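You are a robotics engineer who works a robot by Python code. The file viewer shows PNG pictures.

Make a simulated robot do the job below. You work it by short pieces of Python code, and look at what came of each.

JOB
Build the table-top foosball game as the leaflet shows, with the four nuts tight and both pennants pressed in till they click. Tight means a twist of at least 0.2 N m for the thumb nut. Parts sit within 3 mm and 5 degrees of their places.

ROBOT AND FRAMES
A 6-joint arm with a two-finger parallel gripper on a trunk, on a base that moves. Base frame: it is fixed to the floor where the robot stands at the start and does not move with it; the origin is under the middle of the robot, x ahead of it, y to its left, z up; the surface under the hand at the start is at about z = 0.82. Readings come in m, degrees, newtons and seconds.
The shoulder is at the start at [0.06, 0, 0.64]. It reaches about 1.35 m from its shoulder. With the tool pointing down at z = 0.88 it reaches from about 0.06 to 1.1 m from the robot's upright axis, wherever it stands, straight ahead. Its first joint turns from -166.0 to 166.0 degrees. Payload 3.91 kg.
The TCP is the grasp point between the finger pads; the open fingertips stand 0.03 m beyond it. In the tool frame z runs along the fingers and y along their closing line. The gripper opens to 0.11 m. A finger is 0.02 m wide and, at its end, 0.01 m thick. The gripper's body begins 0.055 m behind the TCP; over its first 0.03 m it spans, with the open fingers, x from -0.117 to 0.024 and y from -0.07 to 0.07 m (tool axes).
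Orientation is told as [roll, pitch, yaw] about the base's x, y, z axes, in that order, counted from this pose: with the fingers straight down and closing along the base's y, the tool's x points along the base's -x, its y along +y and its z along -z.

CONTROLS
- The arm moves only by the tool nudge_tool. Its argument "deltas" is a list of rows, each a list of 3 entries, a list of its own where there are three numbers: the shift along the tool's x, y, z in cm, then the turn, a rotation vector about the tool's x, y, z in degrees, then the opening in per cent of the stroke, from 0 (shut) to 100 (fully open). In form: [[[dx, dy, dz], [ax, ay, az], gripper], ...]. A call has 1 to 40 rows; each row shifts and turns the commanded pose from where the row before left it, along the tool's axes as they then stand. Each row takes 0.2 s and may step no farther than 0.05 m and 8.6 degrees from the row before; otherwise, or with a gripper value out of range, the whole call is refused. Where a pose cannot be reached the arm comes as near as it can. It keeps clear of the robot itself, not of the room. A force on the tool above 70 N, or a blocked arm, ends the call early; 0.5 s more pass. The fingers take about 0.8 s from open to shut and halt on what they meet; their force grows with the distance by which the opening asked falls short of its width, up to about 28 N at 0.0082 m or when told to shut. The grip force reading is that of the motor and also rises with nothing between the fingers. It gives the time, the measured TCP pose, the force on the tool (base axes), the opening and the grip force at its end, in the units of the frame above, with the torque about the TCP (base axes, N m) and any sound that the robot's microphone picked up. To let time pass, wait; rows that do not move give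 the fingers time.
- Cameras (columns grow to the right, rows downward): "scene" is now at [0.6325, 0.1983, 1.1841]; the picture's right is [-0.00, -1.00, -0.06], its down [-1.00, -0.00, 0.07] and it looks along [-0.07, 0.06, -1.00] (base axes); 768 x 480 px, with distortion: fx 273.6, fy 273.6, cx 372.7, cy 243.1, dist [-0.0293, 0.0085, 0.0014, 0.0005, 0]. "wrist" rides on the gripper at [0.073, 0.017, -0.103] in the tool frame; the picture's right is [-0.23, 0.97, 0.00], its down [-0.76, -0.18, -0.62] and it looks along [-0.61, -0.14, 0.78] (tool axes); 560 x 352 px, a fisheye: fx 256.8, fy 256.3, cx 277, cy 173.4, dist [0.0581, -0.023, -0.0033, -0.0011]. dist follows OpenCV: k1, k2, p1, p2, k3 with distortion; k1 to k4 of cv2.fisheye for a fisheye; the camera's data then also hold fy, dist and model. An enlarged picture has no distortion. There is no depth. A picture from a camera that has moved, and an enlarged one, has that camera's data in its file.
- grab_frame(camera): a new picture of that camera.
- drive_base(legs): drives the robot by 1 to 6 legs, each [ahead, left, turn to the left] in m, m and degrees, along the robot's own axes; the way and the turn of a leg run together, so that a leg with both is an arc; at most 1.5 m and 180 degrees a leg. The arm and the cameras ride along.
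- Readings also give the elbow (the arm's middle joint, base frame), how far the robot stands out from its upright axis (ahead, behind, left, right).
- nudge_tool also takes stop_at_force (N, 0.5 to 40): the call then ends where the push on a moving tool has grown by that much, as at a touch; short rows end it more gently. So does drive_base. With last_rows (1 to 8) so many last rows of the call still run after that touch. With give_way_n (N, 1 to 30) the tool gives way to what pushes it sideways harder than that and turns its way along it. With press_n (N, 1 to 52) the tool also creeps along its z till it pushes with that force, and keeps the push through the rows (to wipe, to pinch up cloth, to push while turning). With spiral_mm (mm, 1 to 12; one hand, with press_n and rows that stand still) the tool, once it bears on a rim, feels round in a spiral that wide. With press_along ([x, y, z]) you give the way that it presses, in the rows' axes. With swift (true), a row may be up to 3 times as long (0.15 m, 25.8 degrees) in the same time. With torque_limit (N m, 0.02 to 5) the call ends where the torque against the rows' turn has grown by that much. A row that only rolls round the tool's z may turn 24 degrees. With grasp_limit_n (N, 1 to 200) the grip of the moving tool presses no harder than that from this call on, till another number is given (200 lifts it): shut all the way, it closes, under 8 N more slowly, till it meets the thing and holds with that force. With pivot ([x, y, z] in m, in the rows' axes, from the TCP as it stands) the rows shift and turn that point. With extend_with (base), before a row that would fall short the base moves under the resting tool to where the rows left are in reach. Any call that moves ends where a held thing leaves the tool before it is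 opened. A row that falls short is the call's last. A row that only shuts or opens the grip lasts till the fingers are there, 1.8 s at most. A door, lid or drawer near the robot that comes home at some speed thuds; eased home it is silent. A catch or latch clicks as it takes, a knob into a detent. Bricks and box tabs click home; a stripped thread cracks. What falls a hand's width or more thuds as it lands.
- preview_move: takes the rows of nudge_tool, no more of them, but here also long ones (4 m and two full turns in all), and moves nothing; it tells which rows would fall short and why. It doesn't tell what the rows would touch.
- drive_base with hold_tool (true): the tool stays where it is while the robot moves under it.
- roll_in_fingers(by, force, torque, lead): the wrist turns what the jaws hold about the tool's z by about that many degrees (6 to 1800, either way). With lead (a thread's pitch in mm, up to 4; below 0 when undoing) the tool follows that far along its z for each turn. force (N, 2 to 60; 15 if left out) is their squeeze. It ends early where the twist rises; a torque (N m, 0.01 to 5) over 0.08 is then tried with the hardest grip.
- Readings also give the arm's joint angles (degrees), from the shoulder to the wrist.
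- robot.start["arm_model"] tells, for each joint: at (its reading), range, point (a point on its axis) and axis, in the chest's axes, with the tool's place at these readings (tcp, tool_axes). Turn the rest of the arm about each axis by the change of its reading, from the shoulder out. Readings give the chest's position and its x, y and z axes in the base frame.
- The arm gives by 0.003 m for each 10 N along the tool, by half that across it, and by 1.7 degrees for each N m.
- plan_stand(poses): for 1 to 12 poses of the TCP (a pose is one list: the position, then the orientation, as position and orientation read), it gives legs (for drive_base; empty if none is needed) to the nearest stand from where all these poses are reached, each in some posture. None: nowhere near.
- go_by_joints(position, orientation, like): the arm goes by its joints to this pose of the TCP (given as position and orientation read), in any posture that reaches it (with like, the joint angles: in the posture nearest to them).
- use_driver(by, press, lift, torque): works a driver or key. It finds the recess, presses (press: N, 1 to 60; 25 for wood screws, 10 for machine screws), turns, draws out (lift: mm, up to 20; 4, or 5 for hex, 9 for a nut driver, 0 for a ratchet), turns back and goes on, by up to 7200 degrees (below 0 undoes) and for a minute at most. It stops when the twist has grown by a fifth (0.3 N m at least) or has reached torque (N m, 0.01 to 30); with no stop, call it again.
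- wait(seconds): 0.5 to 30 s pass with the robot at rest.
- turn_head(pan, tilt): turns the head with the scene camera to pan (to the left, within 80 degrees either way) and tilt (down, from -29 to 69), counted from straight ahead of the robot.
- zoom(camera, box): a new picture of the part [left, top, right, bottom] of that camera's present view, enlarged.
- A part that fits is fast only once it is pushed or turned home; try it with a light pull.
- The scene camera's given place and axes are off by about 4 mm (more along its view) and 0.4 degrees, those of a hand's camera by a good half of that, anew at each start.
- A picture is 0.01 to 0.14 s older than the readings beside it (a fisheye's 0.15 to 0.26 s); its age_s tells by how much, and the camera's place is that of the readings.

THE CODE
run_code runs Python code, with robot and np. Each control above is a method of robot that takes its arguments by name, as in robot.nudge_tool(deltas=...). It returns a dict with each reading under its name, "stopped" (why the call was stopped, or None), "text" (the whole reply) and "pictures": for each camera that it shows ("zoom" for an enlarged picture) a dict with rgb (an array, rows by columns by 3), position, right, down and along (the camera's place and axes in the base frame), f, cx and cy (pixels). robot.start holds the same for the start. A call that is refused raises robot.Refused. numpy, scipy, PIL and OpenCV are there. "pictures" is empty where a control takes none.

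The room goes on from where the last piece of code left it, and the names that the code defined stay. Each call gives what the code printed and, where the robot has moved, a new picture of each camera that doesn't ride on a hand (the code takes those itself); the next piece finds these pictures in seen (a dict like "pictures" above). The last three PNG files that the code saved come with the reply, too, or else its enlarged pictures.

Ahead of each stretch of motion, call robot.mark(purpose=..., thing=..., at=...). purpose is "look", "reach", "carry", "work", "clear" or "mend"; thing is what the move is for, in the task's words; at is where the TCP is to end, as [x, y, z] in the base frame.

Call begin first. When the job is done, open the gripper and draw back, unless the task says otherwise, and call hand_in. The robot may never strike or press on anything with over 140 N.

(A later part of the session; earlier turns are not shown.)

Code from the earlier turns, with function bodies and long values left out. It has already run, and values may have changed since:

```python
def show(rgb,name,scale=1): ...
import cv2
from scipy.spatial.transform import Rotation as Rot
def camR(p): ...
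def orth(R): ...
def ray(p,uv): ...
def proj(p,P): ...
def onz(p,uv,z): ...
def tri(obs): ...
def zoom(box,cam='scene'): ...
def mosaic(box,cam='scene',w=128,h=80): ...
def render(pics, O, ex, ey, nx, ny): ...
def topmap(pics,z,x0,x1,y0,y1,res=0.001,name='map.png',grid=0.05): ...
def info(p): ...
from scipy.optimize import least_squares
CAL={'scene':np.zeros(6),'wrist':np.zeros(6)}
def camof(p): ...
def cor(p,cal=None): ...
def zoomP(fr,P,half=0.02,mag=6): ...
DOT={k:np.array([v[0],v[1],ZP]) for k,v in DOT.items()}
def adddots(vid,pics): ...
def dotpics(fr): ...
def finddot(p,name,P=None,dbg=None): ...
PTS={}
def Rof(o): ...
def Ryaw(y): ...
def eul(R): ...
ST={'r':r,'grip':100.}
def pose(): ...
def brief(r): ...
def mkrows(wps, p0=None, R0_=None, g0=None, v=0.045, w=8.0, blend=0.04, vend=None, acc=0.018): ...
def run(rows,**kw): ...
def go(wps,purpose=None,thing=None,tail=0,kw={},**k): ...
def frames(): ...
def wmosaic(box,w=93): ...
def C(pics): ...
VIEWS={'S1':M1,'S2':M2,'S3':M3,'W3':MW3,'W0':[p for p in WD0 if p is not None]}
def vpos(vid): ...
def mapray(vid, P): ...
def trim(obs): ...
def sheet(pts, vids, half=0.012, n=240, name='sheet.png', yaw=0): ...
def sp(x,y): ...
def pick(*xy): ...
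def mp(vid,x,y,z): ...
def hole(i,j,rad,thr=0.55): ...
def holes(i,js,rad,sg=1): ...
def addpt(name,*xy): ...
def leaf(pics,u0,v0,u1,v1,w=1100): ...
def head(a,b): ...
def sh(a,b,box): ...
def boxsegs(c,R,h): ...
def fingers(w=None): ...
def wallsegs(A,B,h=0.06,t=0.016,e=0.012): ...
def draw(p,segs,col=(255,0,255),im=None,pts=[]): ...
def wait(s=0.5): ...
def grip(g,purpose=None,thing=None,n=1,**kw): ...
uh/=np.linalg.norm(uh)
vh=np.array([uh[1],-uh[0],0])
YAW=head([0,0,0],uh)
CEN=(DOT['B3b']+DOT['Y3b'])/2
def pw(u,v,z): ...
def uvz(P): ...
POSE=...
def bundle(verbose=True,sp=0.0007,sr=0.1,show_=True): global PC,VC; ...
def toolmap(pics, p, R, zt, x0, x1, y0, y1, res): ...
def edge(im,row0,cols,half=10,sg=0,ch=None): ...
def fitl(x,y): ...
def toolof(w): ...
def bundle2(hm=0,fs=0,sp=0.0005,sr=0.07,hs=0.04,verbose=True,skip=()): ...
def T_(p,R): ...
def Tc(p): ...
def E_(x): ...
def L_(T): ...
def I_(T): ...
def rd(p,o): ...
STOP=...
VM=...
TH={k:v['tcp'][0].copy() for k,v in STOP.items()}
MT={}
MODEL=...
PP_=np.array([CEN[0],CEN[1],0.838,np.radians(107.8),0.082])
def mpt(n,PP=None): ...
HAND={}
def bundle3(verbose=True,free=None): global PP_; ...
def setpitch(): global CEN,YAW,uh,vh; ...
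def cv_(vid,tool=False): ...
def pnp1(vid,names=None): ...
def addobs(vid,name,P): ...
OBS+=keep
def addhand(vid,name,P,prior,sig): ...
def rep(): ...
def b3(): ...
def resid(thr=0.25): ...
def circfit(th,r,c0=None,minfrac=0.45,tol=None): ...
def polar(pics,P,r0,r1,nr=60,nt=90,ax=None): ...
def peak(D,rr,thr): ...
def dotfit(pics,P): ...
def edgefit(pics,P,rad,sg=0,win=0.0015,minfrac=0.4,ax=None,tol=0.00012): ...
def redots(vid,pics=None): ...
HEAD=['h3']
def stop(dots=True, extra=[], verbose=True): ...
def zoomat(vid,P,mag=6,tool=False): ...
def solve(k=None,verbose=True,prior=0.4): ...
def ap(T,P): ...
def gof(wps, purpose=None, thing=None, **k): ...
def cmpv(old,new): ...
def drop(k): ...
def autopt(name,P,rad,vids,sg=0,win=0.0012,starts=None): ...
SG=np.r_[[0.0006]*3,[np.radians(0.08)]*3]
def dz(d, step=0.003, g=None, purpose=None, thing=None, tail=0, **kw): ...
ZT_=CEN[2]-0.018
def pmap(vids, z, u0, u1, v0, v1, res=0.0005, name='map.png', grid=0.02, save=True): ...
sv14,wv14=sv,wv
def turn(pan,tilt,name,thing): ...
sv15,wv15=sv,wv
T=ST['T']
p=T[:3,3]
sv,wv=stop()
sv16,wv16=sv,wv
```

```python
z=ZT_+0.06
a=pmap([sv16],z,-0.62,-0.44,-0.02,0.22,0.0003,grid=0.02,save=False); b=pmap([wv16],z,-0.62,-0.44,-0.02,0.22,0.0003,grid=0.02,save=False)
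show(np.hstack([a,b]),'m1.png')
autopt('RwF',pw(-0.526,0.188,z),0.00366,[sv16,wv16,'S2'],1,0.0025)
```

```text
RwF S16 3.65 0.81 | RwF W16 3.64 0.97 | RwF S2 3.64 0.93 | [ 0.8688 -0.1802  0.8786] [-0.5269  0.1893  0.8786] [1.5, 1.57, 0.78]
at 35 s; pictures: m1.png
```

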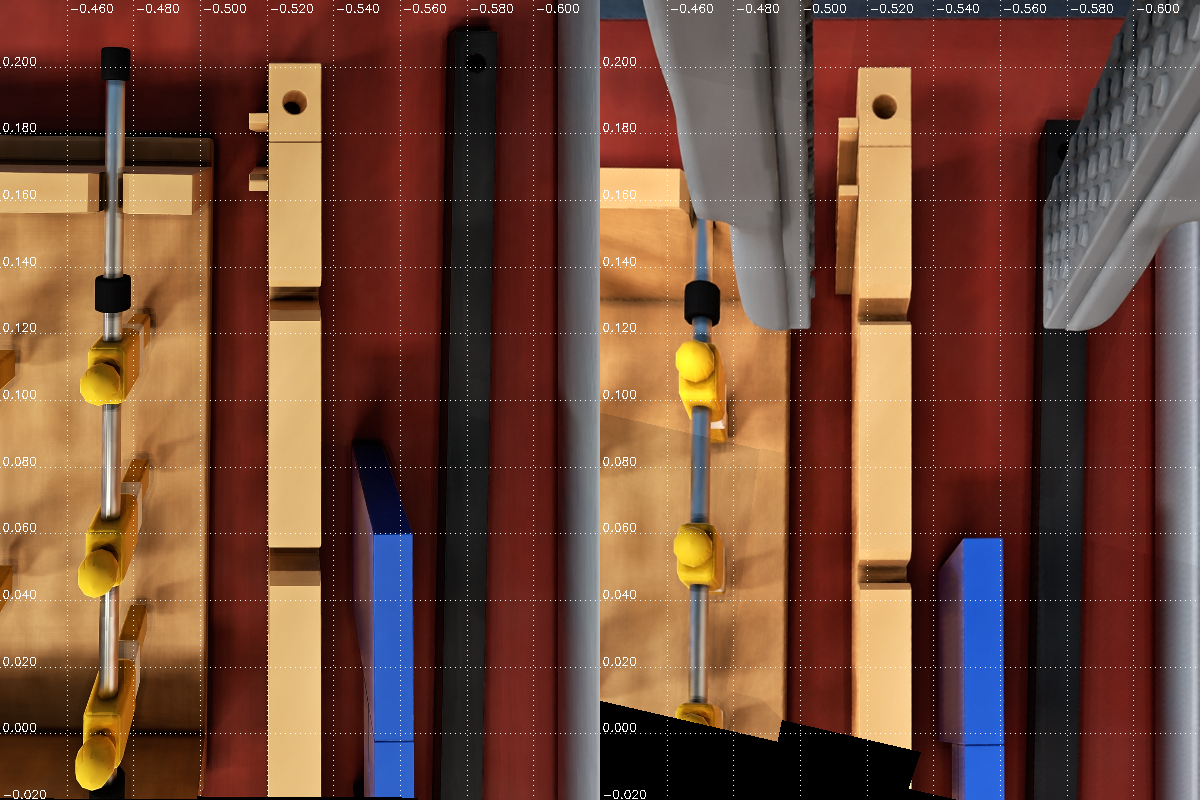

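```python
print(ST['r']['text'])
wait(); sv,wv=stop(dots=False)
TH[ST['k']]=TH['P16'].copy()
for v in(sv,wv): zoomat(v,PTS['RwF'])
for v in(sv16,sv,wv16,wv): print(v,uvz(edgefit(cv_(v),PTS['RwF'],0.00366,1,0.0025)[0]))
for k in('P15','P16',ST['k']):
    a=dict(STOP[k]['cams']); print(k,np.round(L_(I_(STOP[k]['tcp'][0])@a['h4'])*[1e3,1e3,1e3,57.3,57.3,57.3],2),np.round(L_(I_(STOP[k]['tcp'][0])@a['w'])*[1e3,1e3,1e3,57.3,57.3,57.3],2))
zoomat(wv,PTS['pBF']);zoomat(wv,PTS['sBF']);zoomat(sv,PTS['pBF']);zoomat(sv,PTS['pBN'])
sheet([PTS['pBF'],PTS['sBF'],PTS['pBN']],[sv,wv],n=240)
```

```text
time: 34.9
position: [0.7602, -0.2116, 1.0259]
orientation: [0.1, 0.1, 17.8]
force: [0.4, 0.6, 0.5]
mean force: [0.0, 0.24, -0.09]
torque: [0.0, -0.02, 0.0]
grip_width: 0.036
grip_force: 0.0
joint angles: [16.9, 13.0, 0.0, 79.0, 0.1, 87.9, -34.6]
elbow: [0.2336, -0.0532, 1.2063]
robot x, y, heading: [0.0021, 0.0012, -0.0]
stands out: [0.887, 0.305, 0.305, 0.305]
chest position: [0.0616, -0.0008, 0.639]
chest axes: [[1.0, 0.0, -0.004], [0.0, 1.0, 0.0009], [0.004, -0.0009, 1.0]]
head pan, tilt: [0.0, 5.0]
t 35.4 p [0.7602, -0.2116, 1.0259] o [0.1, 0.1, 17.8] F [-0.1, 0.1, -0.2] T [-0.01, -0.03, -0.03] w 0.036 gf 0.0 stop: None
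   ['mean force: [-0.01, 0.07, -0.01]']
S16 [-0.5284  0.1897  0.8786]
S17 [-0.5284  0.1897  0.8786]
W16 [-0.5254  0.1897  0.8786]
W17 [-0.5254  0.1898  0.8786]
P15 [-101.57    0.4   -36.58   -3.91    3.86  -89.97] [  73.68   16.79 -103.46  -27.48  -34.58   98.72]
P16 [-1.0186e+02 -1.0000e-01 -3.6580e+01 -3.9200e+00  3.8800e+00 -8.9920e+01] [  71.71   16.53 -103.05  -27.47  -34.54   98.8 ]
P17 [-1.0186e+02 -1.0000e-01 -3.6580e+01 -3.9200e+00  3.8800e+00 -8.9920e+01] [  71.71   16.53 -103.05  -27.47  -34.54   98.8 ]
at 35 s; pictures: scene, sheet.png
```

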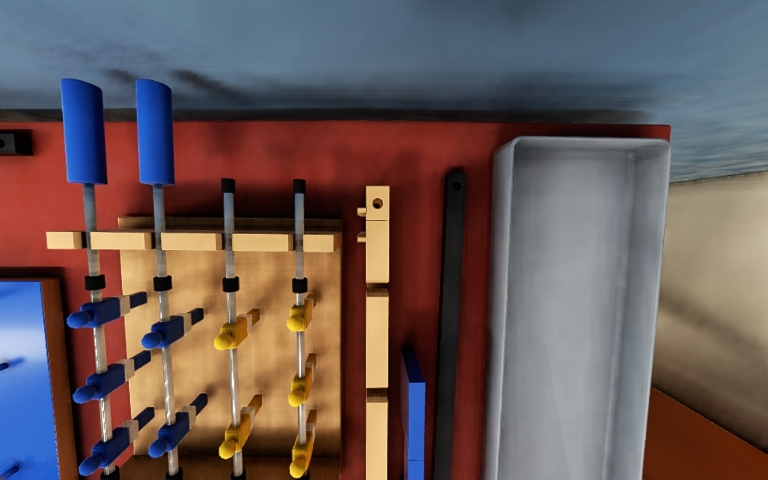

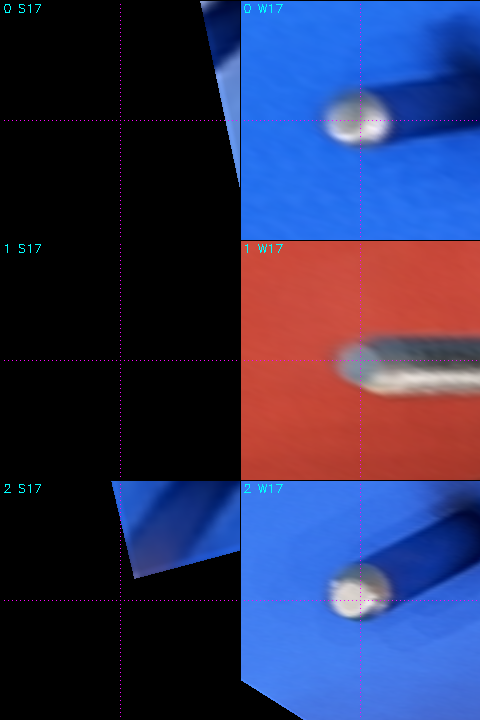

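```python
for v in(sv,wv): POSE[v]='P16'
STOP.pop(ST['k']);ST['k']='P16';ST['T']=TH['P16']
addpt('pBF',(349,119)); addpt('sBF',(357,361)); addpt('pBN',(349,599))
z=ZT_+0.06
def mpix(x,y,u1=-0.44,v1=0.22,res=0.0003,zz=None): return pw(u1-(x%600)*res,v1-y*res,z if zz is None else zz)
cand=[((373.5,534),(963.5,539)),((412.5,533.5),(1003,538.5)),((268.5,63.5),(858.5,68)),((320.5,63.5),(911,68)),((99,383),(694,360)),((97,573),(693,546))]
P0=[trim([(sv16,mpix(*a)),(wv16,mpix(*b))])[0] for a,b in cand]
sheet(P0,[sv16,wv16,'S2'],n=200,half=0.010,yaw=YAW-90)
```

```text
at 35 s; pictures: sheet.png
```

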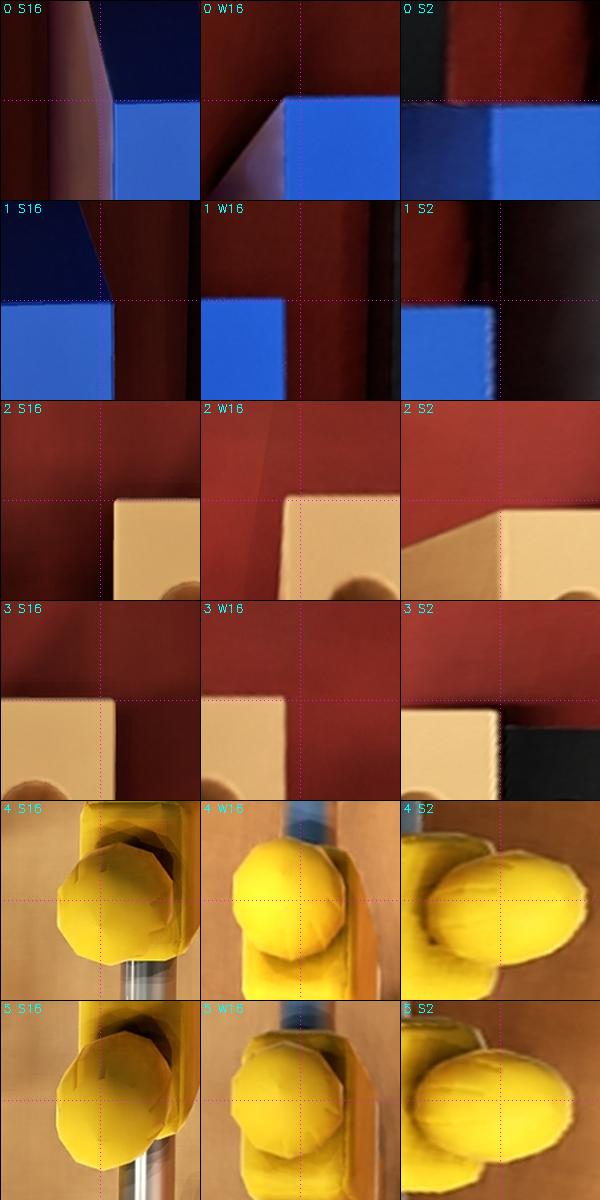

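```python
addpt('be1',(114,103),(285,97),(492,106)); addpt('be2',(114.5,303),(285,297.5),(495,307))
addpt('rw1',(113.5,499),(284,495),(500,509)); addpt('rw2',(115.5,698.5),(286,696),(499,709.5))
LENS=np.zeros(6)
def bundle3(verbose=True,lens=0,skip=(),calsig=1):
    global PP_,LENS
    O=[o for o in OBS if POSE[o[0]] in STOP and o[0] not in skip]
    stops=list(STOP);ms=list(MT);names=sorted({o[2] for o in O});fn=[n for n in names if n not in MODEL]
    i1=23;i2=i1+6*len(ms);i3=i2+6*len(stops)
    x0=np.r_[CAL['scene'],CAL['wrist'],PP_,np.zeros(6),np.zeros(6*len(ms)+6*len(stops)),np.concatenate([PTS[n] for n in fn])]
    si=np.array([stops.index(POSE[o[0]]) for o in O]);mi=np.array([ms.index(VM[o[0]]) for o in O]);ni=np.array([names.index(o[2]) for o in O]);ci=np.array([int(VM[o[0]]=='w') for o in O])
    dd=np.array([ray(o[1],o[3])[0]@orth(camR(o[1])) for o in O]);sg=np.array([max(0.6/o[1]['f'],0.0005) for o in O]);inh=np.array([o[2] in HAND for o in O])
    def Es(X):
        T=np.tile(np.eye(4),(len(X),1,1));T[:,:3,:3]=Rot.from_rotvec(X[:,3:]).as_matrix();T[:,:3,3]=X[:,:3];return T
    def Ls(T): return np.c_[T[:,:3,3],Rot.from_matrix(T[:,:3,:3]).as_rotvec()]
    M0=np.array([MT[m] for m in ms]);T0=np.array([TH[s] for s in stops])
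    tr=[(i,I_(T)) for i,s in enumerate(stops) for T in STOP[s]['tcp']];tri_=np.array([a[0] for a in tr]);trT=np.array([a[1] for a in tr])
    cr=[(i,ms.index(m),int(m=='w'),I_(T)) for i,s in enumerate(stops) for m,T in STOP[s]['cams']];c0,c1,c2,cT=[np.array([a[k] for a in cr]) for k in range(4)]
    def un(x):
        P={n:mpt(n,x[12:17]) for n in names if n in MODEL};P.update({n:x[i3+3*i:i3+3*i+3] for i,n in enumerate(fn)})
        return M0@Es(x[i1:i2].reshape(-1,6)),T0@Es(x[i2:i3].reshape(-1,6)),P
    th=np.arccos(dd[:,2]);ph=dd[:,:2]/np.linalg.norm(dd[:,:2],axis=1,keepdims=True)
    def res(x,raw=False):
        M,T,P=un(x);X=np.array([P[n] for n in names])[ni]
        C=np.where(inh[:,None,None],M[mi],T[si]@M[mi]);q=np.einsum('nij,ni->nj',C[:,:3,:3],X-C[:,:3,3]);dist=np.linalg.norm(q,axis=1)
        l=x[17:23].reshape(2,3)[ci];t2=th*(1+l[:,0]+l[:,1]*th**2+l[:,2]*(ph[:,0]**2-ph[:,1]**2));d2=np.c_[ph*np.sin(t2)[:,None],np.cos(t2)]
        e=q/dist[:,None]-d2
        if raw: return e*dist[:,None]
        Ci=np.linalg.inv(Es(x[:12].reshape(2,6)))
        r=[(e/np.hypot(sg,0.00005/dist)[:,None]).ravel(),(Ls(trT@T[tri_])/SG).ravel(),(Ls(cT@T[c0]@M[c1]@Ci[c2])/SG).ravel(),x[:6]/np.r_[.004,.004,.007,[np.radians(.4)]*3]/calsig,x[6:12]/np.r_[.0025,.0025,.004,[np.radians(.25)]*3]/calsig,x[17:23]/(0.02 if lens else 1e-6)]
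        r+=[(P[n]-HAND[n][0])/HAND[n][1] for n in fn if n in HAND]
        return np.concatenate(r)
    s=least_squares(res,x0,loss='soft_l1',x_scale=0.001,f_scale=2.5,max_nfev=40);x=s.x;M,T,P=un(x)
    CAL['scene']=x[:6];CAL['wrist']=x[6:12];PP_=x[12:17].copy();LENS=x[17:23]
    for i,m in enumerate(ms): MT[m]=M[i]
    for i,k in enumerate(stops): TH[k]=T[i]
    for n in fn: PTS[n]=P[n]
    setpitch()
    if verbose:
        sd=np.sqrt(np.diag(np.linalg.pinv(s.jac.T@s.jac)))
        print('cost',round(s.cost,1),'dof',len(s.fun)-len(x)-len(O),'pitch',np.round(PP_[:3],4),round(np.degrees(PP_[3]),3),round(PP_[4],4),'lens',np.round(LENS,4))
        for i,c in enumerate(CAL): print(c,np.round(CAL[c][:3]*1e3,2),np.round(np.degrees(CAL[c][3:]),3))
        print({m:np.round(MT[m][:3,3]*1e3,2).tolist() for m in ms})
        e=np.linalg.norm(res(x,True),axis=1);print({v:round(float(max(e[j] for j,o in enumerate(O) if o[0]==v)*1e3),2) for v in sorted({o[0] for o in O})})
        rep()
bundle3(); bundle3(lens=1)
```

```text
[0.7516, -0.2428, 0.8786] [1.53, 1.45, 0.5]
[0.7554, -0.2541, 0.8787] [1.5, 1.47, 0.54]
[0.8777, -0.169, 0.8786] [1.5, 1.57, 0.71]
[0.8825, -0.1843, 0.8788] [1.51, 1.55, 0.75]
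cost 168.1 dof 330 pitch [0.5279 0.2636 0.8386] 107.781 0.0823 lens [-0. -0.  0. -0.  0. -0.]
scene [ 0.2   1.39 -7.08] [ 0.262  0.46  -0.059]
wrist [ 1.37 -2.12 -0.32] [ 0.133 -0.048 -0.174]
{'h1': [-93.15, 56.41, -62.92], 'h2': [-100.45, -55.37, -62.95], 'w': [74.54, 17.89, -102.42], 'h3': [-138.42, -0.9, -60.41], 'h4': [-100.84, -0.45, -45.2]}
{'S1': 0.5, 'S13': 0.24, 'S14': 0.06, 'S15': 0.3, 'S16': 0.5, 'S2': 0.55, 'S3': 0.2, 'S4': 0.53, 'S5': 0.3, 'S7': 0.01, 'S9': 0.15, 'W0': 0.36, 'W13': 0.38, 'W14': 0.21, 'W15': 0.76, 'W16': 1.53, 'W17': 1.25, 'W3': 0.46, 'W4': 0.06, 'W7': 0.18, 'W9': 0.06}
   A [0.3  0.37 0.79] [-0.08 -0.02 -0.1 ]
   B [0.37 0.18 1.04] [ 0.02 -0.07 -0.  ]
   C [ 0.27  0.3  -0.44] [0.04 0.16 0.01]
   D [-1.91  0.04  0.77] [-0.1  -0.02  0.07]
   E [-0.45 -0.43 -0.46] [-0.03 -0.02  0.06]
   P13 [-0.15 -0.91 -0.38] [-0.07 -0.01 -0.06]
   P14 [-0.46 -0.72 -0.07] [-0.03  0.03  0.07]
   P15 [-0.05 -0.23 -0.94] [ 0.06 -0.03 -0.02]
   P16 [ 0.31  0.54 -0.19] [ 0.06  0.   -0.03]
cost 150.9 dof 330 pitch [0.5279 0.2635 0.8387] 107.786 0.0823 lens [-0.0006 -0.001   0.0008 -0.0034  0.0043 -0.0014]
scene [ 0.19  1.54 -7.28] [ 0.27   0.489 -0.056]
wrist [ 1.42 -2.43 -0.78] [ 0.075 -0.1   -0.162]
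{'h1': [-93.19, 56.2, -63.27], 'h2': [-100.41, -55.3, -63.28], 'w': [75.04, 18.06, -102.58], 'h3': [-138.2, -0.87, -60.47], 'h4': [-100.61, -0.27, -45.27]}
{'S1': 0.48, 'S13': 0.22, 'S14': 0.08, 'S15': 0.3, 'S16': 0.44, 'S2': 0.42, 'S3': 0.2, 'S4': 0.4, 'S5': 0.26, 'S7': 0.01, 'S9': 0.13, 'W0': 0.46, 'W13': 0.32, 'W14': 0.34, 'W15': 0.43, 'W16': 1.33, 'W17': 1.37, 'W3': 0.78, 'W4': 0.03, 'W7': 0.16, 'W9': 0.13}
   A [0.23 0.45 0.79] [-0.06 -0.02 -0.07]
   B [0.29 0.22 1.06] [ 0.02 -0.05 -0.03]
   C [ 0.23  0.24 -0.48] [0.03 0.16 0.02]
   D [-1.84 -0.04  0.81] [-0.1  -0.03  0.06]
   E [-0.5  -0.41 -0.35] [-0.03 -0.02  0.06]
   P13 [-0.13 -0.94 -0.4 ] [-0.06 -0.01 -0.06]
   P14 [-0.45 -0.67 -0.03] [-0.02  0.02  0.08]
   P15 [-0.03 -0.13 -0.92] [ 0.07 -0.03 -0.02]
   P16 [ 0.4   0.48 -0.35] [ 0.05 -0.01 -0.05]
at 35 s; pictures: none, as the robot has not moved
```

```python
for v in(sv16,wv16):
    cs_=cv_(v)
    a=edgefit(cs_[:1],PTS['RwF'],0.00366,1,0.0025,0.3,tol=0.0003); b=edgefit(cs_[1:],PTS['RwF'],0.00366,1,0.0025)
    print(v,None if a is None else uvz(a[0]),uvz(b[0]))
# relative: reported cameras only
for k,(s_,w_) in {'16':(sv16,wv16)}.items():
    os_=[o for o in OBS if o[0]==s_ and o[2]=='RwF'][0]; ow=[o for o in OBS if o[0]==w_ and o[2]=='RwF'][0]
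    print('reported',uvz(onz(os_[1],os_[3],0.8786)[0]),uvz(onz(ow[1],ow[3],0.8786)[0]))
    print('cal',uvz(onz(cor(os_[1]),os_[3],0.8786)[0]),uvz(onz(cor(ow[1]),ow[3],0.8786)[0]))
for v in(sv15,wv15):
    print(v,[(o[2],np.round((onz(o[1],o[3],CEN[2])[0]-DOT[o[2]])@np.c_[uh,vh]*1e3,1).tolist()) for o in OBS if o[0]==v and o[2] in DOT])
a=pmap([sv15],CEN[2]+0.06,-0.07,0.14,-0.125,-0.09,0.0002,grid=0,save=False); b=pmap([wv15],CEN[2]+0.06,-0.07,0.14,-0.125,-0.09,0.0002,grid=0,save=False)
show(np.vstack([a,b]),'m1.png')
```

```text
S16 [-0.5267  0.1891  0.8784] [-0.5271  0.1889  0.8784]
W16 [-0.5262  0.188   0.8784] [-0.5263  0.1887  0.8784]
reported [-0.5264  0.1884  0.8786] [-0.5274  0.1928  0.8786]
cal [-0.5283  0.1888  0.8786] [-0.5258  0.1894  0.8786]
S15 [('Y2b', [-0.7, -6.5]), ('B3b', [5.6, -10.0]), ('B3c', [5.4, -5.4])]
W15 [('B3a', [2.6, 3.3]), ('B3b', [2.6, 2.7]), ('Y3a', [2.0, 2.6]), ('Y3b', [2.2, 2.2]), ('Y3c', [2.2, 1.8]), ('B2a', [1.8, 1.8]), ('B2b', [2.0, 1.6])]
at 35 s; pictures: m1.png
```

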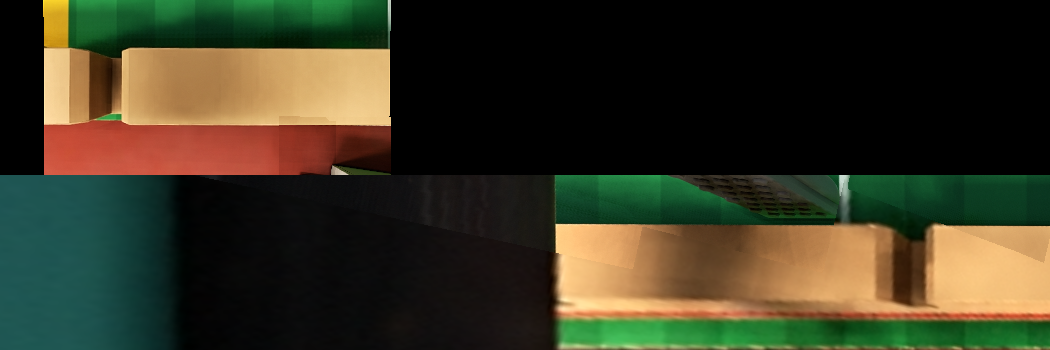

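```python
import copy
def save(): return copy.deepcopy((CAL,MT,TH,PTS,PP_))
def load(s):
    global PP_
    a=copy.deepcopy(s);CAL.update(a[0]);MT.update(a[1]);TH.update(a[2]);PTS.update(a[3]);PP_=a[4];setpitch()
SV=save()
SG0=SG.copy();SG=np.r_[[0.003]*3,[np.radians(0.8)]*3]
bundle3(calsig=3)
for k in STOP:
    for m,T in STOP[k]['cams']:
        print(k,m,np.round(L_(I_(I_(STOP[k]['tcp'][0])@T)@MT[m])*[1e3,1e3,1e3,57.3,57.3,57.3],2))
resid(0.15)
SG=SG0
```

```text
cost 51.1 dof 330 pitch [0.5283 0.2638 0.8401] 107.856 0.0823 lens [ 0.  0.  0. -0.  0. -0.]
scene [ 0.62  0.65 -8.19] [ 0.052  0.204 -0.076]
wrist [ 0.88 -1.16 -1.63] [ 0.151  0.071 -0.097]
{'h1': [-93.84, 56.0, -64.03], 'h2': [-101.77, -55.15, -62.48], 'w': [74.65, 17.6, -104.04], 'h3': [-138.26, -1.07, -61.7], 'h4': [-102.33, -2.93, -47.23]}
{'S1': 0.24, 'S13': 0.16, 'S14': 0.05, 'S15': 0.37, 'S16': 0.18, 'S2': 0.4, 'S3': 0.16, 'S4': 0.21, 'S5': 0.17, 'S7': 0.01, 'S9': 0.08, 'W0': 0.37, 'W13': 0.24, 'W14': 0.14, 'W15': 0.67, 'W16': 0.38, 'W17': 0.68, 'W3': 0.25, 'W4': 0.03, 'W7': 0.03, 'W9': 0.06}
   A [0.44 1.2  1.53] [-0.36 -0.1  -0.04]
   B [-0.13 -0.74  2.15] [ 0.08 -0.35  0.19]
   C [ 0.07  0.58 -1.11] [-0.1   0.27 -0.15]
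   D [-1.94 -0.1   0.89] [-0.38  0.1   0.15]
   E [-0.42 -0.29 -0.3 ] [ 0.05 -0.06  0.04]
   P13 [ 0.45 -0.69  0.21] [-0.08  0.02  0.03]
   P14 [-0.14 -0.51  0.34] [-0.13 -0.02  0.15]
   P15 [-0.12 -0.26 -1.22] [ 0.14 -0.37  0.08]
   P16 [ 0.44 -0.68 -1.44] [ 0.5  -0.29  0.01]
A h1 [-0.7   1.17 -7.5   0.07  0.2  -0.18]
A h2 [-1.19  0.17 -6.11  0.04  0.39 -0.26]
A w [-0.54 -1.67 -0.65  0.16  0.28 -0.19]
B h2 [-1.38  0.08 -5.75 -0.03  0.48 -0.18]
B w [ 0.39 -1.83 -1.05  0.24  0.   -0.18]
C h2 [-0.74  0.51 -6.51 -0.12  0.53 -0.1 ]
C h3 [ 0.66  1.05 -8.41  0.12  0.56 -0.2 ]
C w [ 2.09 -0.6  -2.11  0.22 -0.09 -0.16]
C w [ 2.01 -0.63 -2.4   0.31 -0.07 -0.23]
D h3 [ 2.36  1.35 -8.66  0.36  0.36 -0.04]
D w [ 0.1  -2.11 -2.24  0.08  0.09  0.05]
E h3 [ 1.69  0.7  -8.57  0.27  0.41 -0.06]
E w [ 0.62 -0.57 -1.57  0.16  0.02  0.07]
P13 h3 [ 0.98  0.3  -8.63  0.31  0.36 -0.16]
P13 w [ 1.55 -0.56 -1.16  0.09  0.18 -0.05]
P14 h3 [ 1.38  0.68 -8.09  0.21  0.44 -0.15]
P14 w [ 0.46 -0.51 -1.02  0.25  0.02 -0.06]
P15 h4 [  3.33   0.17 -10.68  -0.48  -0.91   0.16]
P15 w [ 0.56 -0.52 -1.15  0.24 -0.02 -0.1 ]
P16 h4 [  2.82   0.46 -10.66  -0.47  -0.91   0.11]
P16 w [ 0.37 -1.81 -2.71  0.2  -0.01 -0.16]
S1 LwB [ 0.08 -0.21  0.09] f 1611.9 uv [176. 100.] d [-0.35  0.26  0.9 ]
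W3 LwB [-0.02 -0.23 -0.  ] f 926.4 uv [466. 431.] d [ 0.7  -0.06  0.71]
S4 LwB [-0.14  0.06 -0.14] f 1580.6 uv [123. 327.] d [-0.73 -0.39  0.55]
S5 LwB [ 0.17 -0.04  0.01] f 1636.2 uv [259. 294.] d [-0.01  0.15  0.99]
S1 nut0 [-0.2  -0.04 -0.02] f 1611.9 uv [469. 262.] d [-0.18  0.35  0.92]
S2 B2a [ 0.15 -0.04  0.14] f 1573.7 uv [678. 260.] d [-0.7   0.01  0.72]
S3 B3c [-0.11  0.04 -0.09] f 1579.0 uv [661.  43.] d [-0.44  0.47  0.77]
S3 Y3c [-0.09  0.09 -0.09] f 1588.7 uv [349. 384.] d [-0.29  0.52  0.81]
W0 Y2a [-0.3  -0.21  0.03] f 1038.8 uv [457. 195.] d [ 0.43 -0.51  0.75]
W0 Y3a [ 0.18  0.04 -0.02] f 1236.2 uv [253. 361.] d [ 0.15 -0.36  0.92]
W0 Y3c [ 0.12 -0.09 -0.06] f 1188.5 uv [273. 145.] d [ 0.02 -0.56  0.83]
W0 B2a [0.07 0.2  0.06] f 1345.8 uv [280. 349.] d [-0.03 -0.31  0.95]
W3 B3c [-0.08 -0.16 -0.17] f 781.4 uv [540. 143.] d [-0.33 -0.61  0.72]
S13 Y2b [-0.09  0.12 -0.03] f 1596.9 uv [382. 236.] d [0.3  0.44 0.85]
W13 Y2a [-0.22  0.05 -0.08] f 1342.6 uv [304. 278.] d [-0.33  0.07  0.94]
W13 B3a [-0.14 -0.02 -0.08] f 1319.3 uv [ 77. 352.] d [-0.45 -0.1   0.88]
W13 B2a [ 0.16 -0.05  0.1 ] f 668.9 uv [319. 200.] d [-0.57 -0.53  0.63]
W3 pBN [-0.15  0.18  0.  ] f 318.0 uv [197. 270.] d [-0.68 -0.58  0.45]
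S15 B3b [-0.26  0.01  0.26] f 1584.8 uv [373. 230.] d [0.67 0.34 0.66]
S15 B3c [ 0.05  0.13 -0.09] f 1590.3 uv [369. 228.] d [0.4  0.42 0.81]
W15 B3a [-0.3   0.05 -0.21] f 1024.8 uv [321. 269.] d [-0.56  0.08  0.82]
W15 B3b [-0.23 -0.24 -0.09] f 1256.7 uv [306. 276.] d [-0.41  0.05  0.91]
W15 Y3a [-0.08  0.25 -0.02] f 914.5 uv [ 79. 384.] d [-0.69 -0.17  0.7 ]
W15 Y3b [0.08 0.12 0.09] f 914.5 uv [333. 320.] d [-0.56 -0.24  0.79]
W15 B2a [0.06 0.26 0.31] f 317.7 uv [226. 405.] d [-0.73 -0.45  0.51]
W15 B2b [0.15 0.37 0.54] f 317.7 uv [406. 334.] d [-0.5  -0.64  0.58]
W16 B2a [0.06 0.15 0.06] f 318.5 uv [497. 328.] d [ 0.79 -0.45  0.41]
W16 RwF [ 0.26 -0.13 -0.02] f 1488.3 uv [463.  49.] d [ 0.07 -0.03  1.  ]
S2 RwF [0.3  0.12 0.06] f 1566.2 uv [377. 432.] d [ 0.05 -0.53  0.84]
W17 pBF [0.03 0.27 0.21] f 285.8 uv [383. 344.] d [ 0.74 -0.46  0.49]
W17 sBF [-0.01 -0.31 -0.17] f 285.8 uv [483. 446.] d [ 0.85 -0.26  0.45]
W17 pBN [-0.18  0.15  0.64] f 318.5 uv [513.  97.] d [ 0.69 -0.64  0.35]
S2 be1 [-0.36 -0.16 -0.  ] f 1623.8 uv [524.  96.] d [ 0.14 -0.32  0.94]
S16 rw1 [ 0.05 -0.17 -0.04] f 273.6 uv [366. 186.] d [-0.02 -0.2   0.98]
W16 rw1 [ 0.3  -0.07 -0.03] f 256.8 uv [303. 173.] d [ 0.1  -0.    0.99]
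W16 rw2 [ 0.37 -0.11 -0.02] f 256.8 uv [291. 175.] d [0.05 0.01 1.  ]
at 35 s; pictures: none, as the robot has not moved
```

```python
load(SV)
bundle3(skip=('S16',),verbose=False); ST['T']=TH['P16']
print({m:np.round(MT[m][:3,3]*1e3,2).tolist() for m in MT},CAL)
print([uvz(PTS[k]) for k in('RwF','be1','be2','rw1','rw2')],uvz(ST['T'][:3,3]))
# commanded-pose tracker
CMD={'T':STOP['P16']['mean'].copy(),'P':np.diag(np.r_[[0.001]*3,[np.radians(0.2)]*3]**2)}
RN=np.diag(np.r_[[0.0009]*3,[np.radians(0.2)]*3]**2)
def skew(v): return np.array([[0,-v[2],v[1]],[v[2],0,-v[0]],[-v[1],v[0],0]])
def track(rows,r,free=True):
    T=CMD['T'];p0=T[:3,3].copy();pm=np.array(r['position'])
    if r['stopped']:
        best=None;Tt=T.copy()
        for d,a,g in rows:
            for f in np.linspace(0.1,1,10):
                X=Tt@E_(np.r_[np.array(d)/100,np.radians(a)]*f);e=np.linalg.norm(X[:3,3]-pm)+0.1*Rot.from_matrix(X[:3,:3].T@Rof(r['orientation'])).magnitude()
                if best is None or e<best[0]: best=(e,X)
            Tt=X
        T=best[1];CMD['P'][:3,:3]+=np.eye(3)*0.001**2
    else:
        for d,a,g in rows: T=T@E_(np.r_[np.array(d)/100,np.radians(a)])
    F=np.eye(6);F[:3,3:]=-skew(T[:3,3]-p0);CMD['P']=F@CMD['P']@F.T+np.diag(np.r_[[0.0001]*3,[np.radians(0.01)]*3]**2)
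    if free and np.linalg.norm(T[:3,3]-p0)>0.02 and np.linalg.norm(r['force'])<4:
        zz=np.r_[pm-T[:3,3],Rot.from_matrix(Rof(r['orientation'])@T[:3,:3].T).as_rotvec()]
        K=CMD['P']@np.linalg.inv(CMD['P']+RN);x=K@zz;CMD['P']=(np.eye(6)-K)@CMD['P']
        T=T_(T[:3,3]+x[:3],Rot.from_rotvec(x[3:]).as_matrix()@T[:3,:3])
    CMD['T']=T
def run(rows,**kw):
    for i in range(0,len(rows),40):
        r=robot.nudge_tool(deltas=rows[i:i+40],**kw); ST['r']=r; ST['grip']=rows[i:i+40][-1][2]; track(rows[i:i+40],r)
        if r['stopped']: break
    brief(r); return r
def mv(wps,purpose=None,thing=None,rel=False,tail=0,kw={},**k):
    # rel=False: waypoints are commanded poses. rel=True: keep the present offset between true and commanded pose
    Tc_=CMD['T'];W=[];Rl=ST['T'][:3,:3] if rel else Tc_[:3,:3]
    for wp in wps:
        R=wp[1] if len(wp)>1 else None; R=Rl if R is None else (Ryaw(R) if np.isscalar(R) else R); Rl=R; P=np.array(wp[0],float); last=(P,R)
        if rel: P=Tc_[:3,3]+P-ST['T'][:3,3]; R=R@ST['T'][:3,:3].T@Tc_[:3,:3]
        W.append((P,R,wp[2] if len(wp)>2 else None))
    rows,_=mkrows(W,p0=Tc_[:3,3],R0_=Tc_[:3,:3],**k); rows+=[[[0,0,0],[0,0,0],rows[-1][2]]]*tail
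    if purpose: robot.mark(purpose=purpose,thing=thing,at=[round(float(a),4) for a in last[0]])
    r=run(rows,**kw); p,Rm_=pose(); ST['T']=T_(p,Rm_) if (r['stopped'] or not rel) else T_(*last)
    print('   rows',len(rows),'err mm',np.round((p-last[0])*1e3,1),'deg',np.round(np.degrees(Rot.from_matrix(Rm_@last[1].T).as_rotvec()),2),'uvz',uvz(p),'j7',r['joint angles'][-1])
    return r
a=pmap([wv16],0.8786,-0.56,-0.50,0.0,0.21,0.0002,grid=0,save=False).transpose(1,0,2)
cols=np.r_[np.arange(70,380,15),np.arange(460,740,15),np.arange(830,1000,15)]
k,s_=fitl(cols,edge(a,166,cols,15)); print('right edge u at v=.076',-0.5-np.polyval(k,670)*0.0002,'slope',np.degrees(k[0]),s_); show(np.ascontiguousarray(a),'m1.png')
```

```text
{'h1': [-93.29, 56.98, -63.34], 'h2': [-100.67, -55.09, -63.02], 'w': [74.32, 17.7, -102.99], 'h3': [-138.65, -0.81, -60.59], 'h4': [-101.13, -0.86, -43.91]} {'scene': array([ 0.00018429,  0.00112965, -0.00697166,  0.00401881,  0.00947706,
       -0.00114215]), 'wrist': array([ 0.00121238, -0.00153964, -0.00059177,  0.00324587,  0.00010606,
       -0.00249678])}
[array([-0.5258,  0.1883,  0.8796]), array([-0.5496,  0.0584,  0.8793]), array([-0.5614,  0.0585,  0.8797]), array([-0.5179,  0.2002,  0.8795]), array([-0.5339,  0.2002,  0.8795])] [-0.5232  0.0765  1.0258]
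right edge u at v=.076 -0.5339370753293436 slope -0.014839638187514251 0.07853537756847308
at 35 s; pictures: m1.png
```

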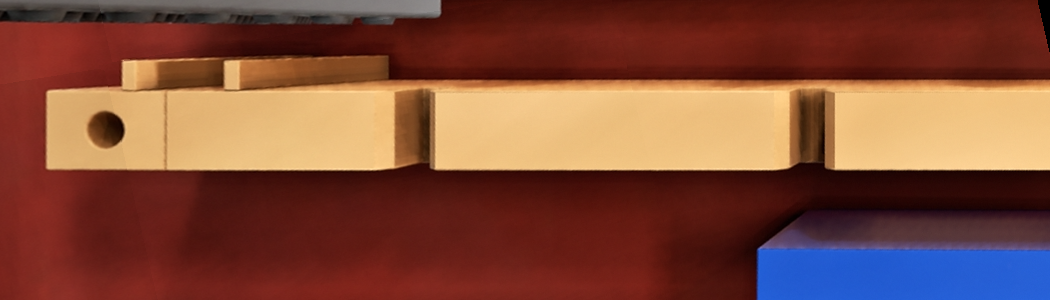

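```python
r=mv([(pw(-0.5267,0.076,0.95),YAW-90,30),(pw(-0.5267,0.076,0.872),YAW-90,30)],'reach','side wall',rel=True,vend=0.008)
wait(); sv,wv=stop(dots=False)
for v in(sv,wv): VIEWS[v]+= (mosaic([260,0,480,480]) if v==sv else wmosaic([180,0,350,230]))
def tm_(v,zt,x0,x1,y0=-0.015,y1=0.015,res=0.0002): return toolmap(cv_(v,True),np.zeros(3),np.eye(3),zt,x0,x1,y0,y1,res)
show(np.vstack([tm_(sv,-0.007,-0.135,0.085,-0.04,0.02),tm_(wv,-0.007,-0.135,0.085,-0.04,0.02)]),'t.png')
show(VIEWS[wv][0]['rgb'],'w.png',2)
```

```text
t 37.4 p [0.7614, -0.219, 0.8718] o [0.0, -0.2, 17.8] F [0.2, -0.1, -0.3] T [0.03, -0.01, -0.02] w 0.0329 gf 0.0 stop: None
   rows 8 err mm [ 0.4 -4.5 -0.2] deg [ 0.06 -0.19  0.04] uvz [-0.5311  0.075   0.8718] j7 -35.2
t 37.9 p [0.7615, -0.2189, 0.8718] o [0.0, -0.2, 17.8] F [-0.1, 0.4, -0.2] T [-0.02, 0.01, -0.06] w 0.0329 gf 0.1 stop: None
   ['mean force: [-0.17, -0.01, -0.08]']
at 38 s; pictures: scene, t.png, w.png
```

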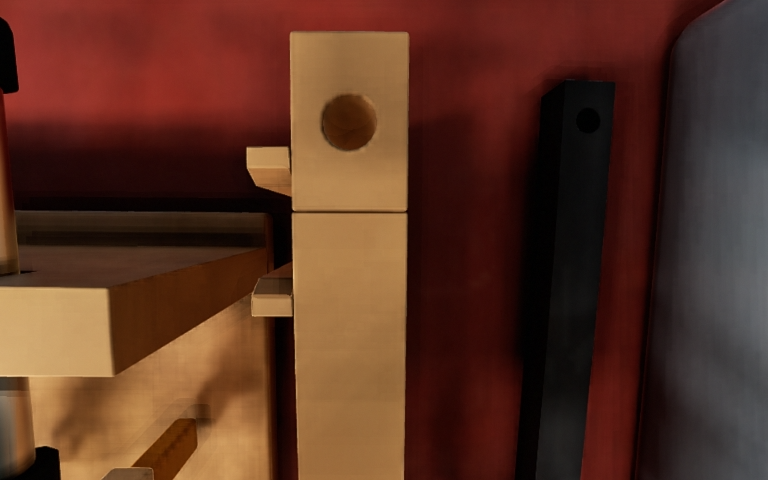

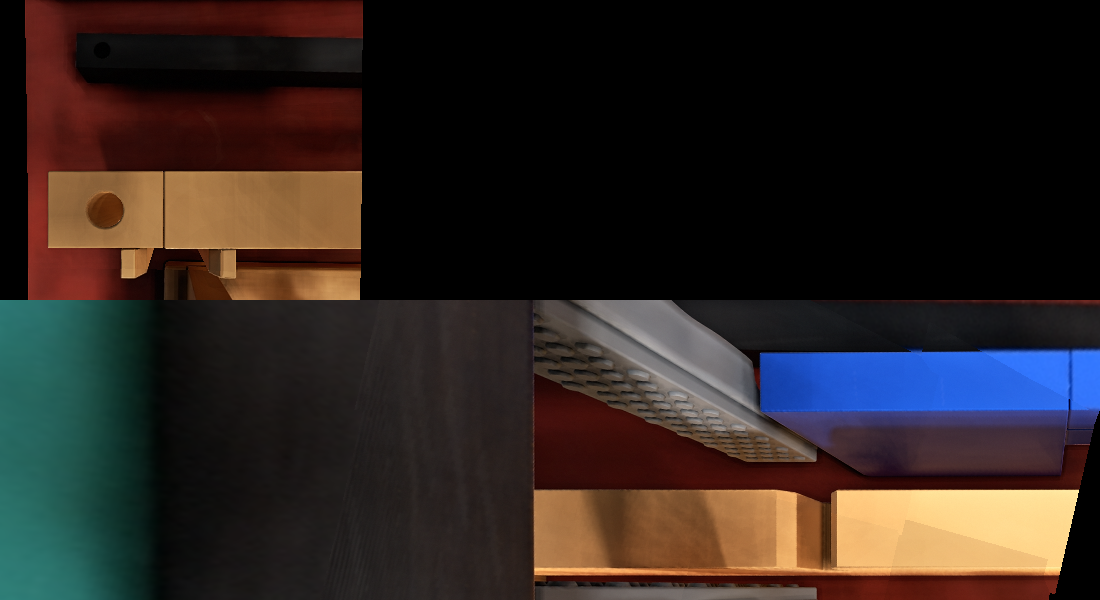

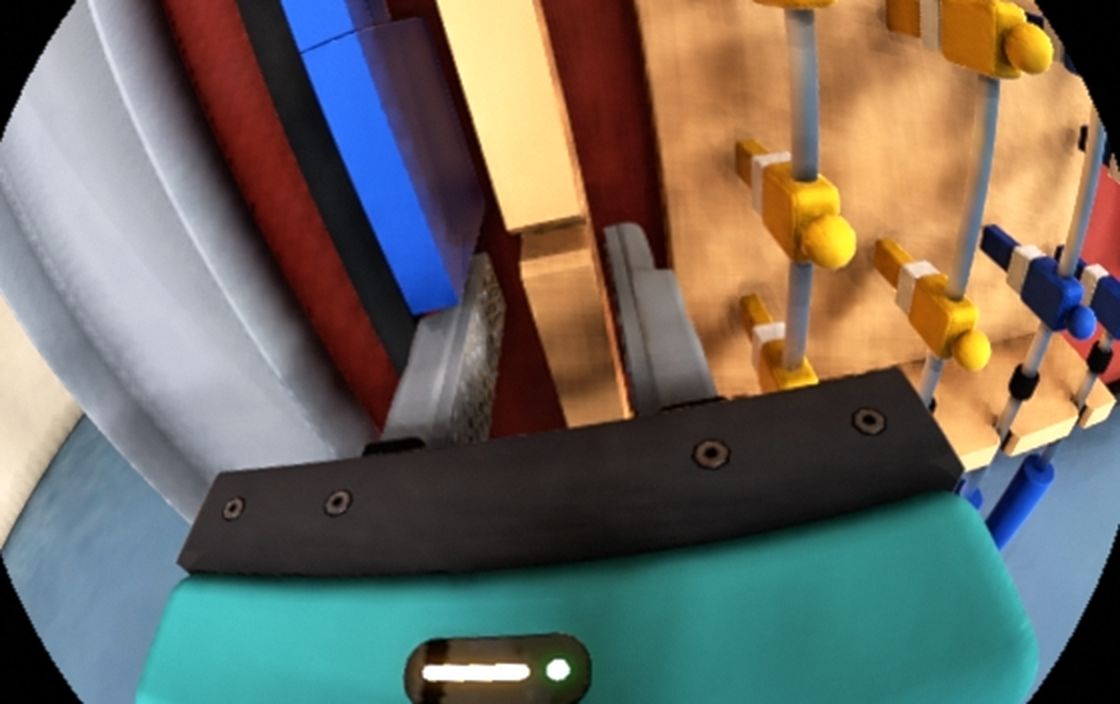

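```python
sv18,wv18=sv,wv;K18=ST['k']
WO=np.zeros(6)
def camT(Th,m,wo=None):
    wo=WO if wo is None else wo; T=Th@MT[m]
    if m!='w': T=T_(T[:3,3]+wo[:3],Rot.from_rotvec(wo[3:]).as_matrix()@T[:3,:3])
    return T
def cv_(vid,tool=False):
    Th=TH[POSE[vid]];T=camT(Th,VM[vid]);out=[]
    if tool: T=I_(Th)@T
    for p in VIEWS[vid]:
        if p is None: continue
        q=dict(p);q['position']=T[:3,3].copy();q['right'],q['down'],q['along']=T[:3,:3].T;out.append(q)
    return out
def bundle4(verbose=True,skip=(),calsig=1):
    global PP_,WO
    O=[o for o in OBS if POSE[o[0]] in STOP and o[0] not in skip]
    stops=list(STOP);ms=list(MT);names=sorted({o[2] for o in O});fn=[n for n in names if n not in MODEL]
    i1=23;i2=i1+6*len(ms);i3=i2+6*len(stops)
    x0=np.r_[CAL['scene'],CAL['wrist'],PP_,WO,np.zeros(6*len(ms)+6*len(stops)),np.concatenate([PTS[n] for n in fn])]
    si=np.array([stops.index(POSE[o[0]]) for o in O]);mi=np.array([ms.index(VM[o[0]]) for o in O]);ni=np.array([names.index(o[2]) for o in O]);sc=np.array([VM[o[0]]!='w' for o in O])
    dd=np.array([ray(o[1],o[3])[0]@orth(camR(o[1])) for o in O]);sg=np.array([max(0.6/o[1]['f'],0.0005) for o in O]);inh=np.array([o[2] in HAND for o in O])
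    def Es(X):
        T=np.tile(np.eye(4),(len(X),1,1));T[:,:3,:3]=Rot.from_rotvec(X[:,3:]).as_matrix();T[:,:3,3]=X[:,:3];return T
    def Ls(T): return np.c_[T[:,:3,3],Rot.from_matrix(T[:,:3,:3]).as_rotvec()]
    M0=np.array([MT[m] for m in ms]);T0=np.array([TH[s] for s in stops])
    tr=[(i,I_(T)) for i,s in enumerate(stops) for T in STOP[s]['tcp']];tri_=np.array([a[0] for a in tr]);trT=np.array([a[1] for a in tr])
    cr=[(i,ms.index(m),int(m=='w'),I_(T)) for i,s in enumerate(stops) for m,T in STOP[s]['cams']];c0,c1,c2,cT=[np.array([a[k] for a in cr]) for k in range(4)]
    def un(x):
        P={n:mpt(n,x[12:17]) for n in names if n in MODEL};P.update({n:x[i3+3*i:i3+3*i+3] for i,n in enumerate(fn)})
        return M0@Es(x[i1:i2].reshape(-1,6)),T0@Es(x[i2:i3].reshape(-1,6)),P
    def res(x,raw=False):
        M,T,P=un(x);X=np.array([P[n] for n in names])[ni];Ts=T[si]
        X=np.where(inh[:,None],np.einsum('nij,nj->ni',Ts[:,:3,:3],X)+Ts[:,:3,3],X)
        C=Ts@M[mi];C[sc,:3,3]+=x[17:20];C[sc,:3,:3]=Rot.from_rotvec(x[20:23]).as_matrix()@C[sc,:3,:3]
        q=np.einsum('nij,ni->nj',C[:,:3,:3],X-C[:,:3,3]);dist=np.linalg.norm(q,axis=1);e=q/dist[:,None]-dd
        if raw: return e*dist[:,None]
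        Ci=np.linalg.inv(Es(x[:12].reshape(2,6)))
        r=[(e/np.hypot(sg,0.00005/dist)[:,None]).ravel(),(Ls(trT@T[tri_])/SG).ravel(),(Ls(cT@T[c0]@M[c1]@Ci[c2])/SG).ravel(),x[:6]/np.r_[.004,.004,.007,[np.radians(.4)]*3]/calsig,x[6:12]/np.r_[.0025,.0025,.004,[np.radians(.25)]*3]/calsig,x[17:23]/np.r_[.004,.004,.004,[np.radians(.4)]*3]]
        r+=[(P[n]-HAND[n][0])/HAND[n][1] for n in fn if n in HAND]
        return np.concatenate(r)
    s=least_squares(res,x0,loss='soft_l1',x_scale=0.001,f_scale=2.5,max_nfev=40);x=s.x;M,T,P=un(x)
    CAL['scene']=x[:6];CAL['wrist']=x[6:12];PP_=x[12:17].copy();WO=x[17:23].copy()
    for i,m in enumerate(ms): MT[m]=M[i]
    for i,k in enumerate(stops): TH[k]=T[i]
    for n in fn: PTS[n]=P[n]
    setpitch(); ST['T']=TH.get(ST['k'],ST['T']) if np.linalg.norm(TH[ST['k']][:3,3]-ST['T'][:3,3])<0.004 else ST['T']
    if verbose:
        sd=np.sqrt(np.diag(np.linalg.pinv(s.jac.T@s.jac)))
        print('cost',round(s.cost,1),'dof',len(s.fun)-len(x)-len(O),'pitch',np.round(PP_[:3],4),round(np.degrees(PP_[3]),3),round(PP_[4],4))
        for i,c in enumerate(CAL): print(c,np.round(CAL[c][:3]*1e3,2),np.round(np.degrees(CAL[c][3:]),3))
        print('WO',np.round(WO[:3]*1e3,2),np.round(np.degrees(WO[3:]),3),'sd',np.round(sd[17:20]*1e3,2),np.round(np.degrees(sd[20:23]),3))
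        print({m:np.round(MT[m][:3,3]*1e3,2).tolist() for m in ms})
        e=np.linalg.norm(res(x,True),axis=1);print({v:round(float(max(e[j] for j,o in enumerate(O) if o[0]==v)*1e3),2) for v in sorted({o[0] for o in O})})
        rep()
f=edgefit(cv_(sv18,True),[-0.135+105*0.0002,0.002,-0.007],0.0036,1,0.001,0.3);print(f)
addobs(sv18,'RwF',ap(TH[K18],f[0]))
addobs(wv18,'be1',ap(TH[K18],[-0.135+760*0.0002,-0.04+(411-300)*0.0002,-0.007])); addobs(wv18,'be2',ap(TH[K18],[-0.135+760*0.0002,-0.04+(353-300)*0.0002,-0.007]))
bundle4()
show(np.vstack([tm_(sv18,-0.007,-0.135,0.085,-0.04,0.02),tm_(wv18,-0.007,-0.135,0.085,-0.04,0.02)]),'t.png')
```

```text
(array([-0.11400377,  0.0020061 , -0.007     ]), np.float64(0.003669255972271871), np.float64(0.9555555555555556), np.float64(6.591363431055307e-05))
cost 41.5 dof 348 pitch [0.5282 0.2651 0.8383] 107.798 0.0822
scene [-0.82  2.14 -6.28] [ 0.276  0.603 -0.105]
wrist [ 0.49 -0.88  0.01] [ 0.26   0.182 -0.066]
WO [1.12 2.18 0.16] [-0.038 -0.038 -0.012] sd [0.21 0.2  1.33] [0.047 0.044 0.078]
{'h1': [-92.31, 56.98, -63.3], 'h2': [-99.72, -54.92, -62.57], 'w': [73.53, 17.09, -103.06], 'h3': [-137.84, 0.9, -59.36], 'h4': [-100.15, 0.84, -43.09]}
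{'S1': 0.27, 'S13': 0.22, 'S14': 0.03, 'S15': 0.03, 'S16': 0.04, 'S18': 0.0, 'S2': 0.18, 'S3': 0.14, 'S4': 0.1, 'S5': 0.08, 'S7': 0.01, 'S9': 0.1, 'W0': 0.07, 'W13': 0.07, 'W14': 0.1, 'W15': 0.09, 'W16': 0.3, 'W17': 0.29, 'W18': 0.04, 'W3': 0.23, 'W4': 0.03, 'W7': 0.03, 'W9': 0.06}
   A [0.21 0.17 0.32] [-0.04 -0.   -0.14]
   B [-0.03  0.24  0.63] [ 0.05  0.   -0.06]
   C [ 0.42  0.31 -0.42] [0.05 0.15 0.02]
   D [-0.88  0.23 -0.02] [-0.07 -0.08  0.08]
   E [-0.13 -0.06 -0.24] [ 0.   -0.03  0.09]
   P13 [ 0.5  -0.43 -0.27] [-0.06 -0.06 -0.  ]
   P14 [-0.   -0.31  0.02] [0.03 0.01 0.03]
   P15 [-0.1  -0.26 -0.11] [0.03 0.05 0.02]
   P16 [ 0.44  0.25 -0.13] [ 0.05 -0.01 -0.03]
   P18 [ 0.16 -0.56  0.65] [-0.02  0.06 -0.04]
at 38 s; pictures: t.png
```

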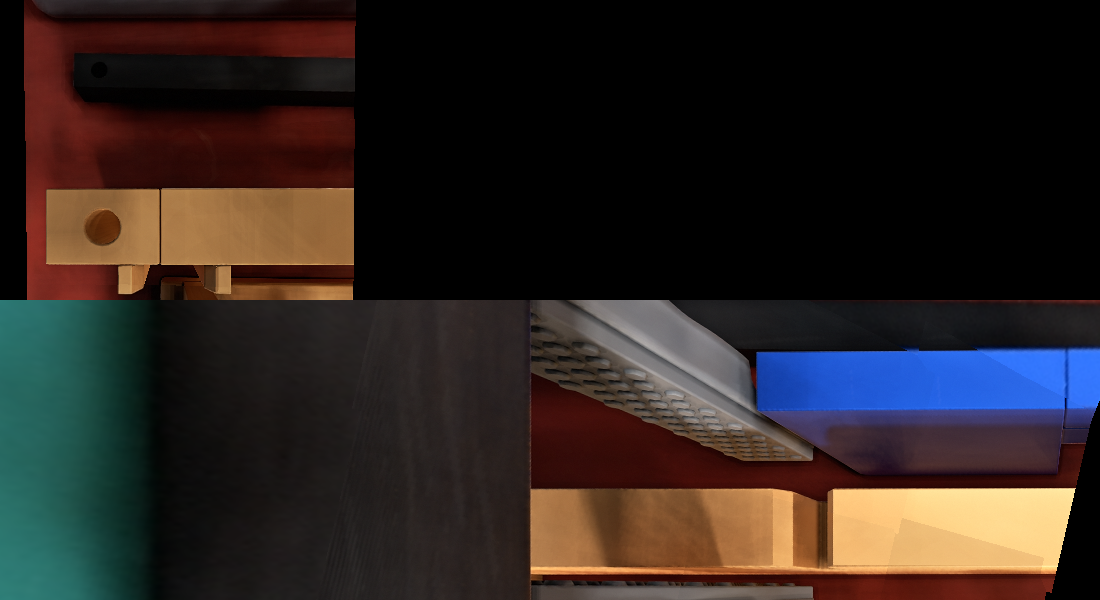

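```python
def solve(k=None,verbose=True):
    k=k or ST['k'];O=[o for o in OBS if POSE[o[0]]==k and o[2] not in HAND];T0=STOP[k]['mean']
    if O:
        X=np.array([DOT.get(o[2],PTS.get(o[2])) for o in O]);dd=np.array([ray(o[1],o[3])[0]@orth(camR(o[1])) for o in O])
        def f(x,raw=False):
            T=T0@E_(x);cc={m:camT(T,m) for m in {VM[o[0]] for o in O}};C=np.array([cc[VM[o[0]]] for o in O])
            q=np.einsum('nij,ni->nj',C[:,:3,:3],X-C[:,:3,3]);d=np.linalg.norm(q,axis=1);e=(q/d[:,None]-dd)*d[:,None]
            return np.linalg.norm(e,axis=1) if raw else np.r_[(e/np.maximum(0.00008,d*0.0004)[:,None]).ravel(),x/np.r_[[0.001]*3,[np.radians(.06)]*2,np.radians(.12)]]
        s=least_squares(f,np.zeros(6),x_scale=1e-3,loss='soft_l1',f_scale=2);TH[k]=T0@E_(s.x)
        if verbose: print(k,'located on',[(o[0][0]+':'+o[2],round(float(e*1e3),2)) for o,e in zip(O,f(s.x,True))])
    if k==ST['k']: ST['T']=TH[k]
    if verbose: print('   true-mean',np.round((TH[k]-T0)[:3,3]*1e3,2),'eul mean',np.round(eul(T0[:3,:3]),2),'true',np.round(eul(TH[k][:3,:3]),2),'uvz',uvz(TH[k][:3,3]))
robot.mark(purpose='reach',thing='side wall',at=ap(ST['T'],[0,0.0054,0]).round(4).tolist())
r=run([[[0,0.18,0],[0,0,0],30],[[0,0.22,0],[0,0,0],29],[[0,0.14,0],[0,0,0],27],[[0,0,0],[0,0,0],24],[[0,0,0],[0,0,0],0]])
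print(uvz(pose()[0]))
s_,w_=frames(); show(w_['rgb'],'w.png',2)
```

```text
t 39.6 p [0.7584, -0.2137, 0.8719] o [0.1, -0.1, 17.8] F [-0.2, -0.3, -0.6] T [0.02, -0.08, 0.06] w 0.0158 gf 28.2 stop: None
   ['mean force: [-0.37, -0.12, 0.0]']
[-0.5262  0.0728  0.8719]
at 40 s; pictures: scene, w.png
```

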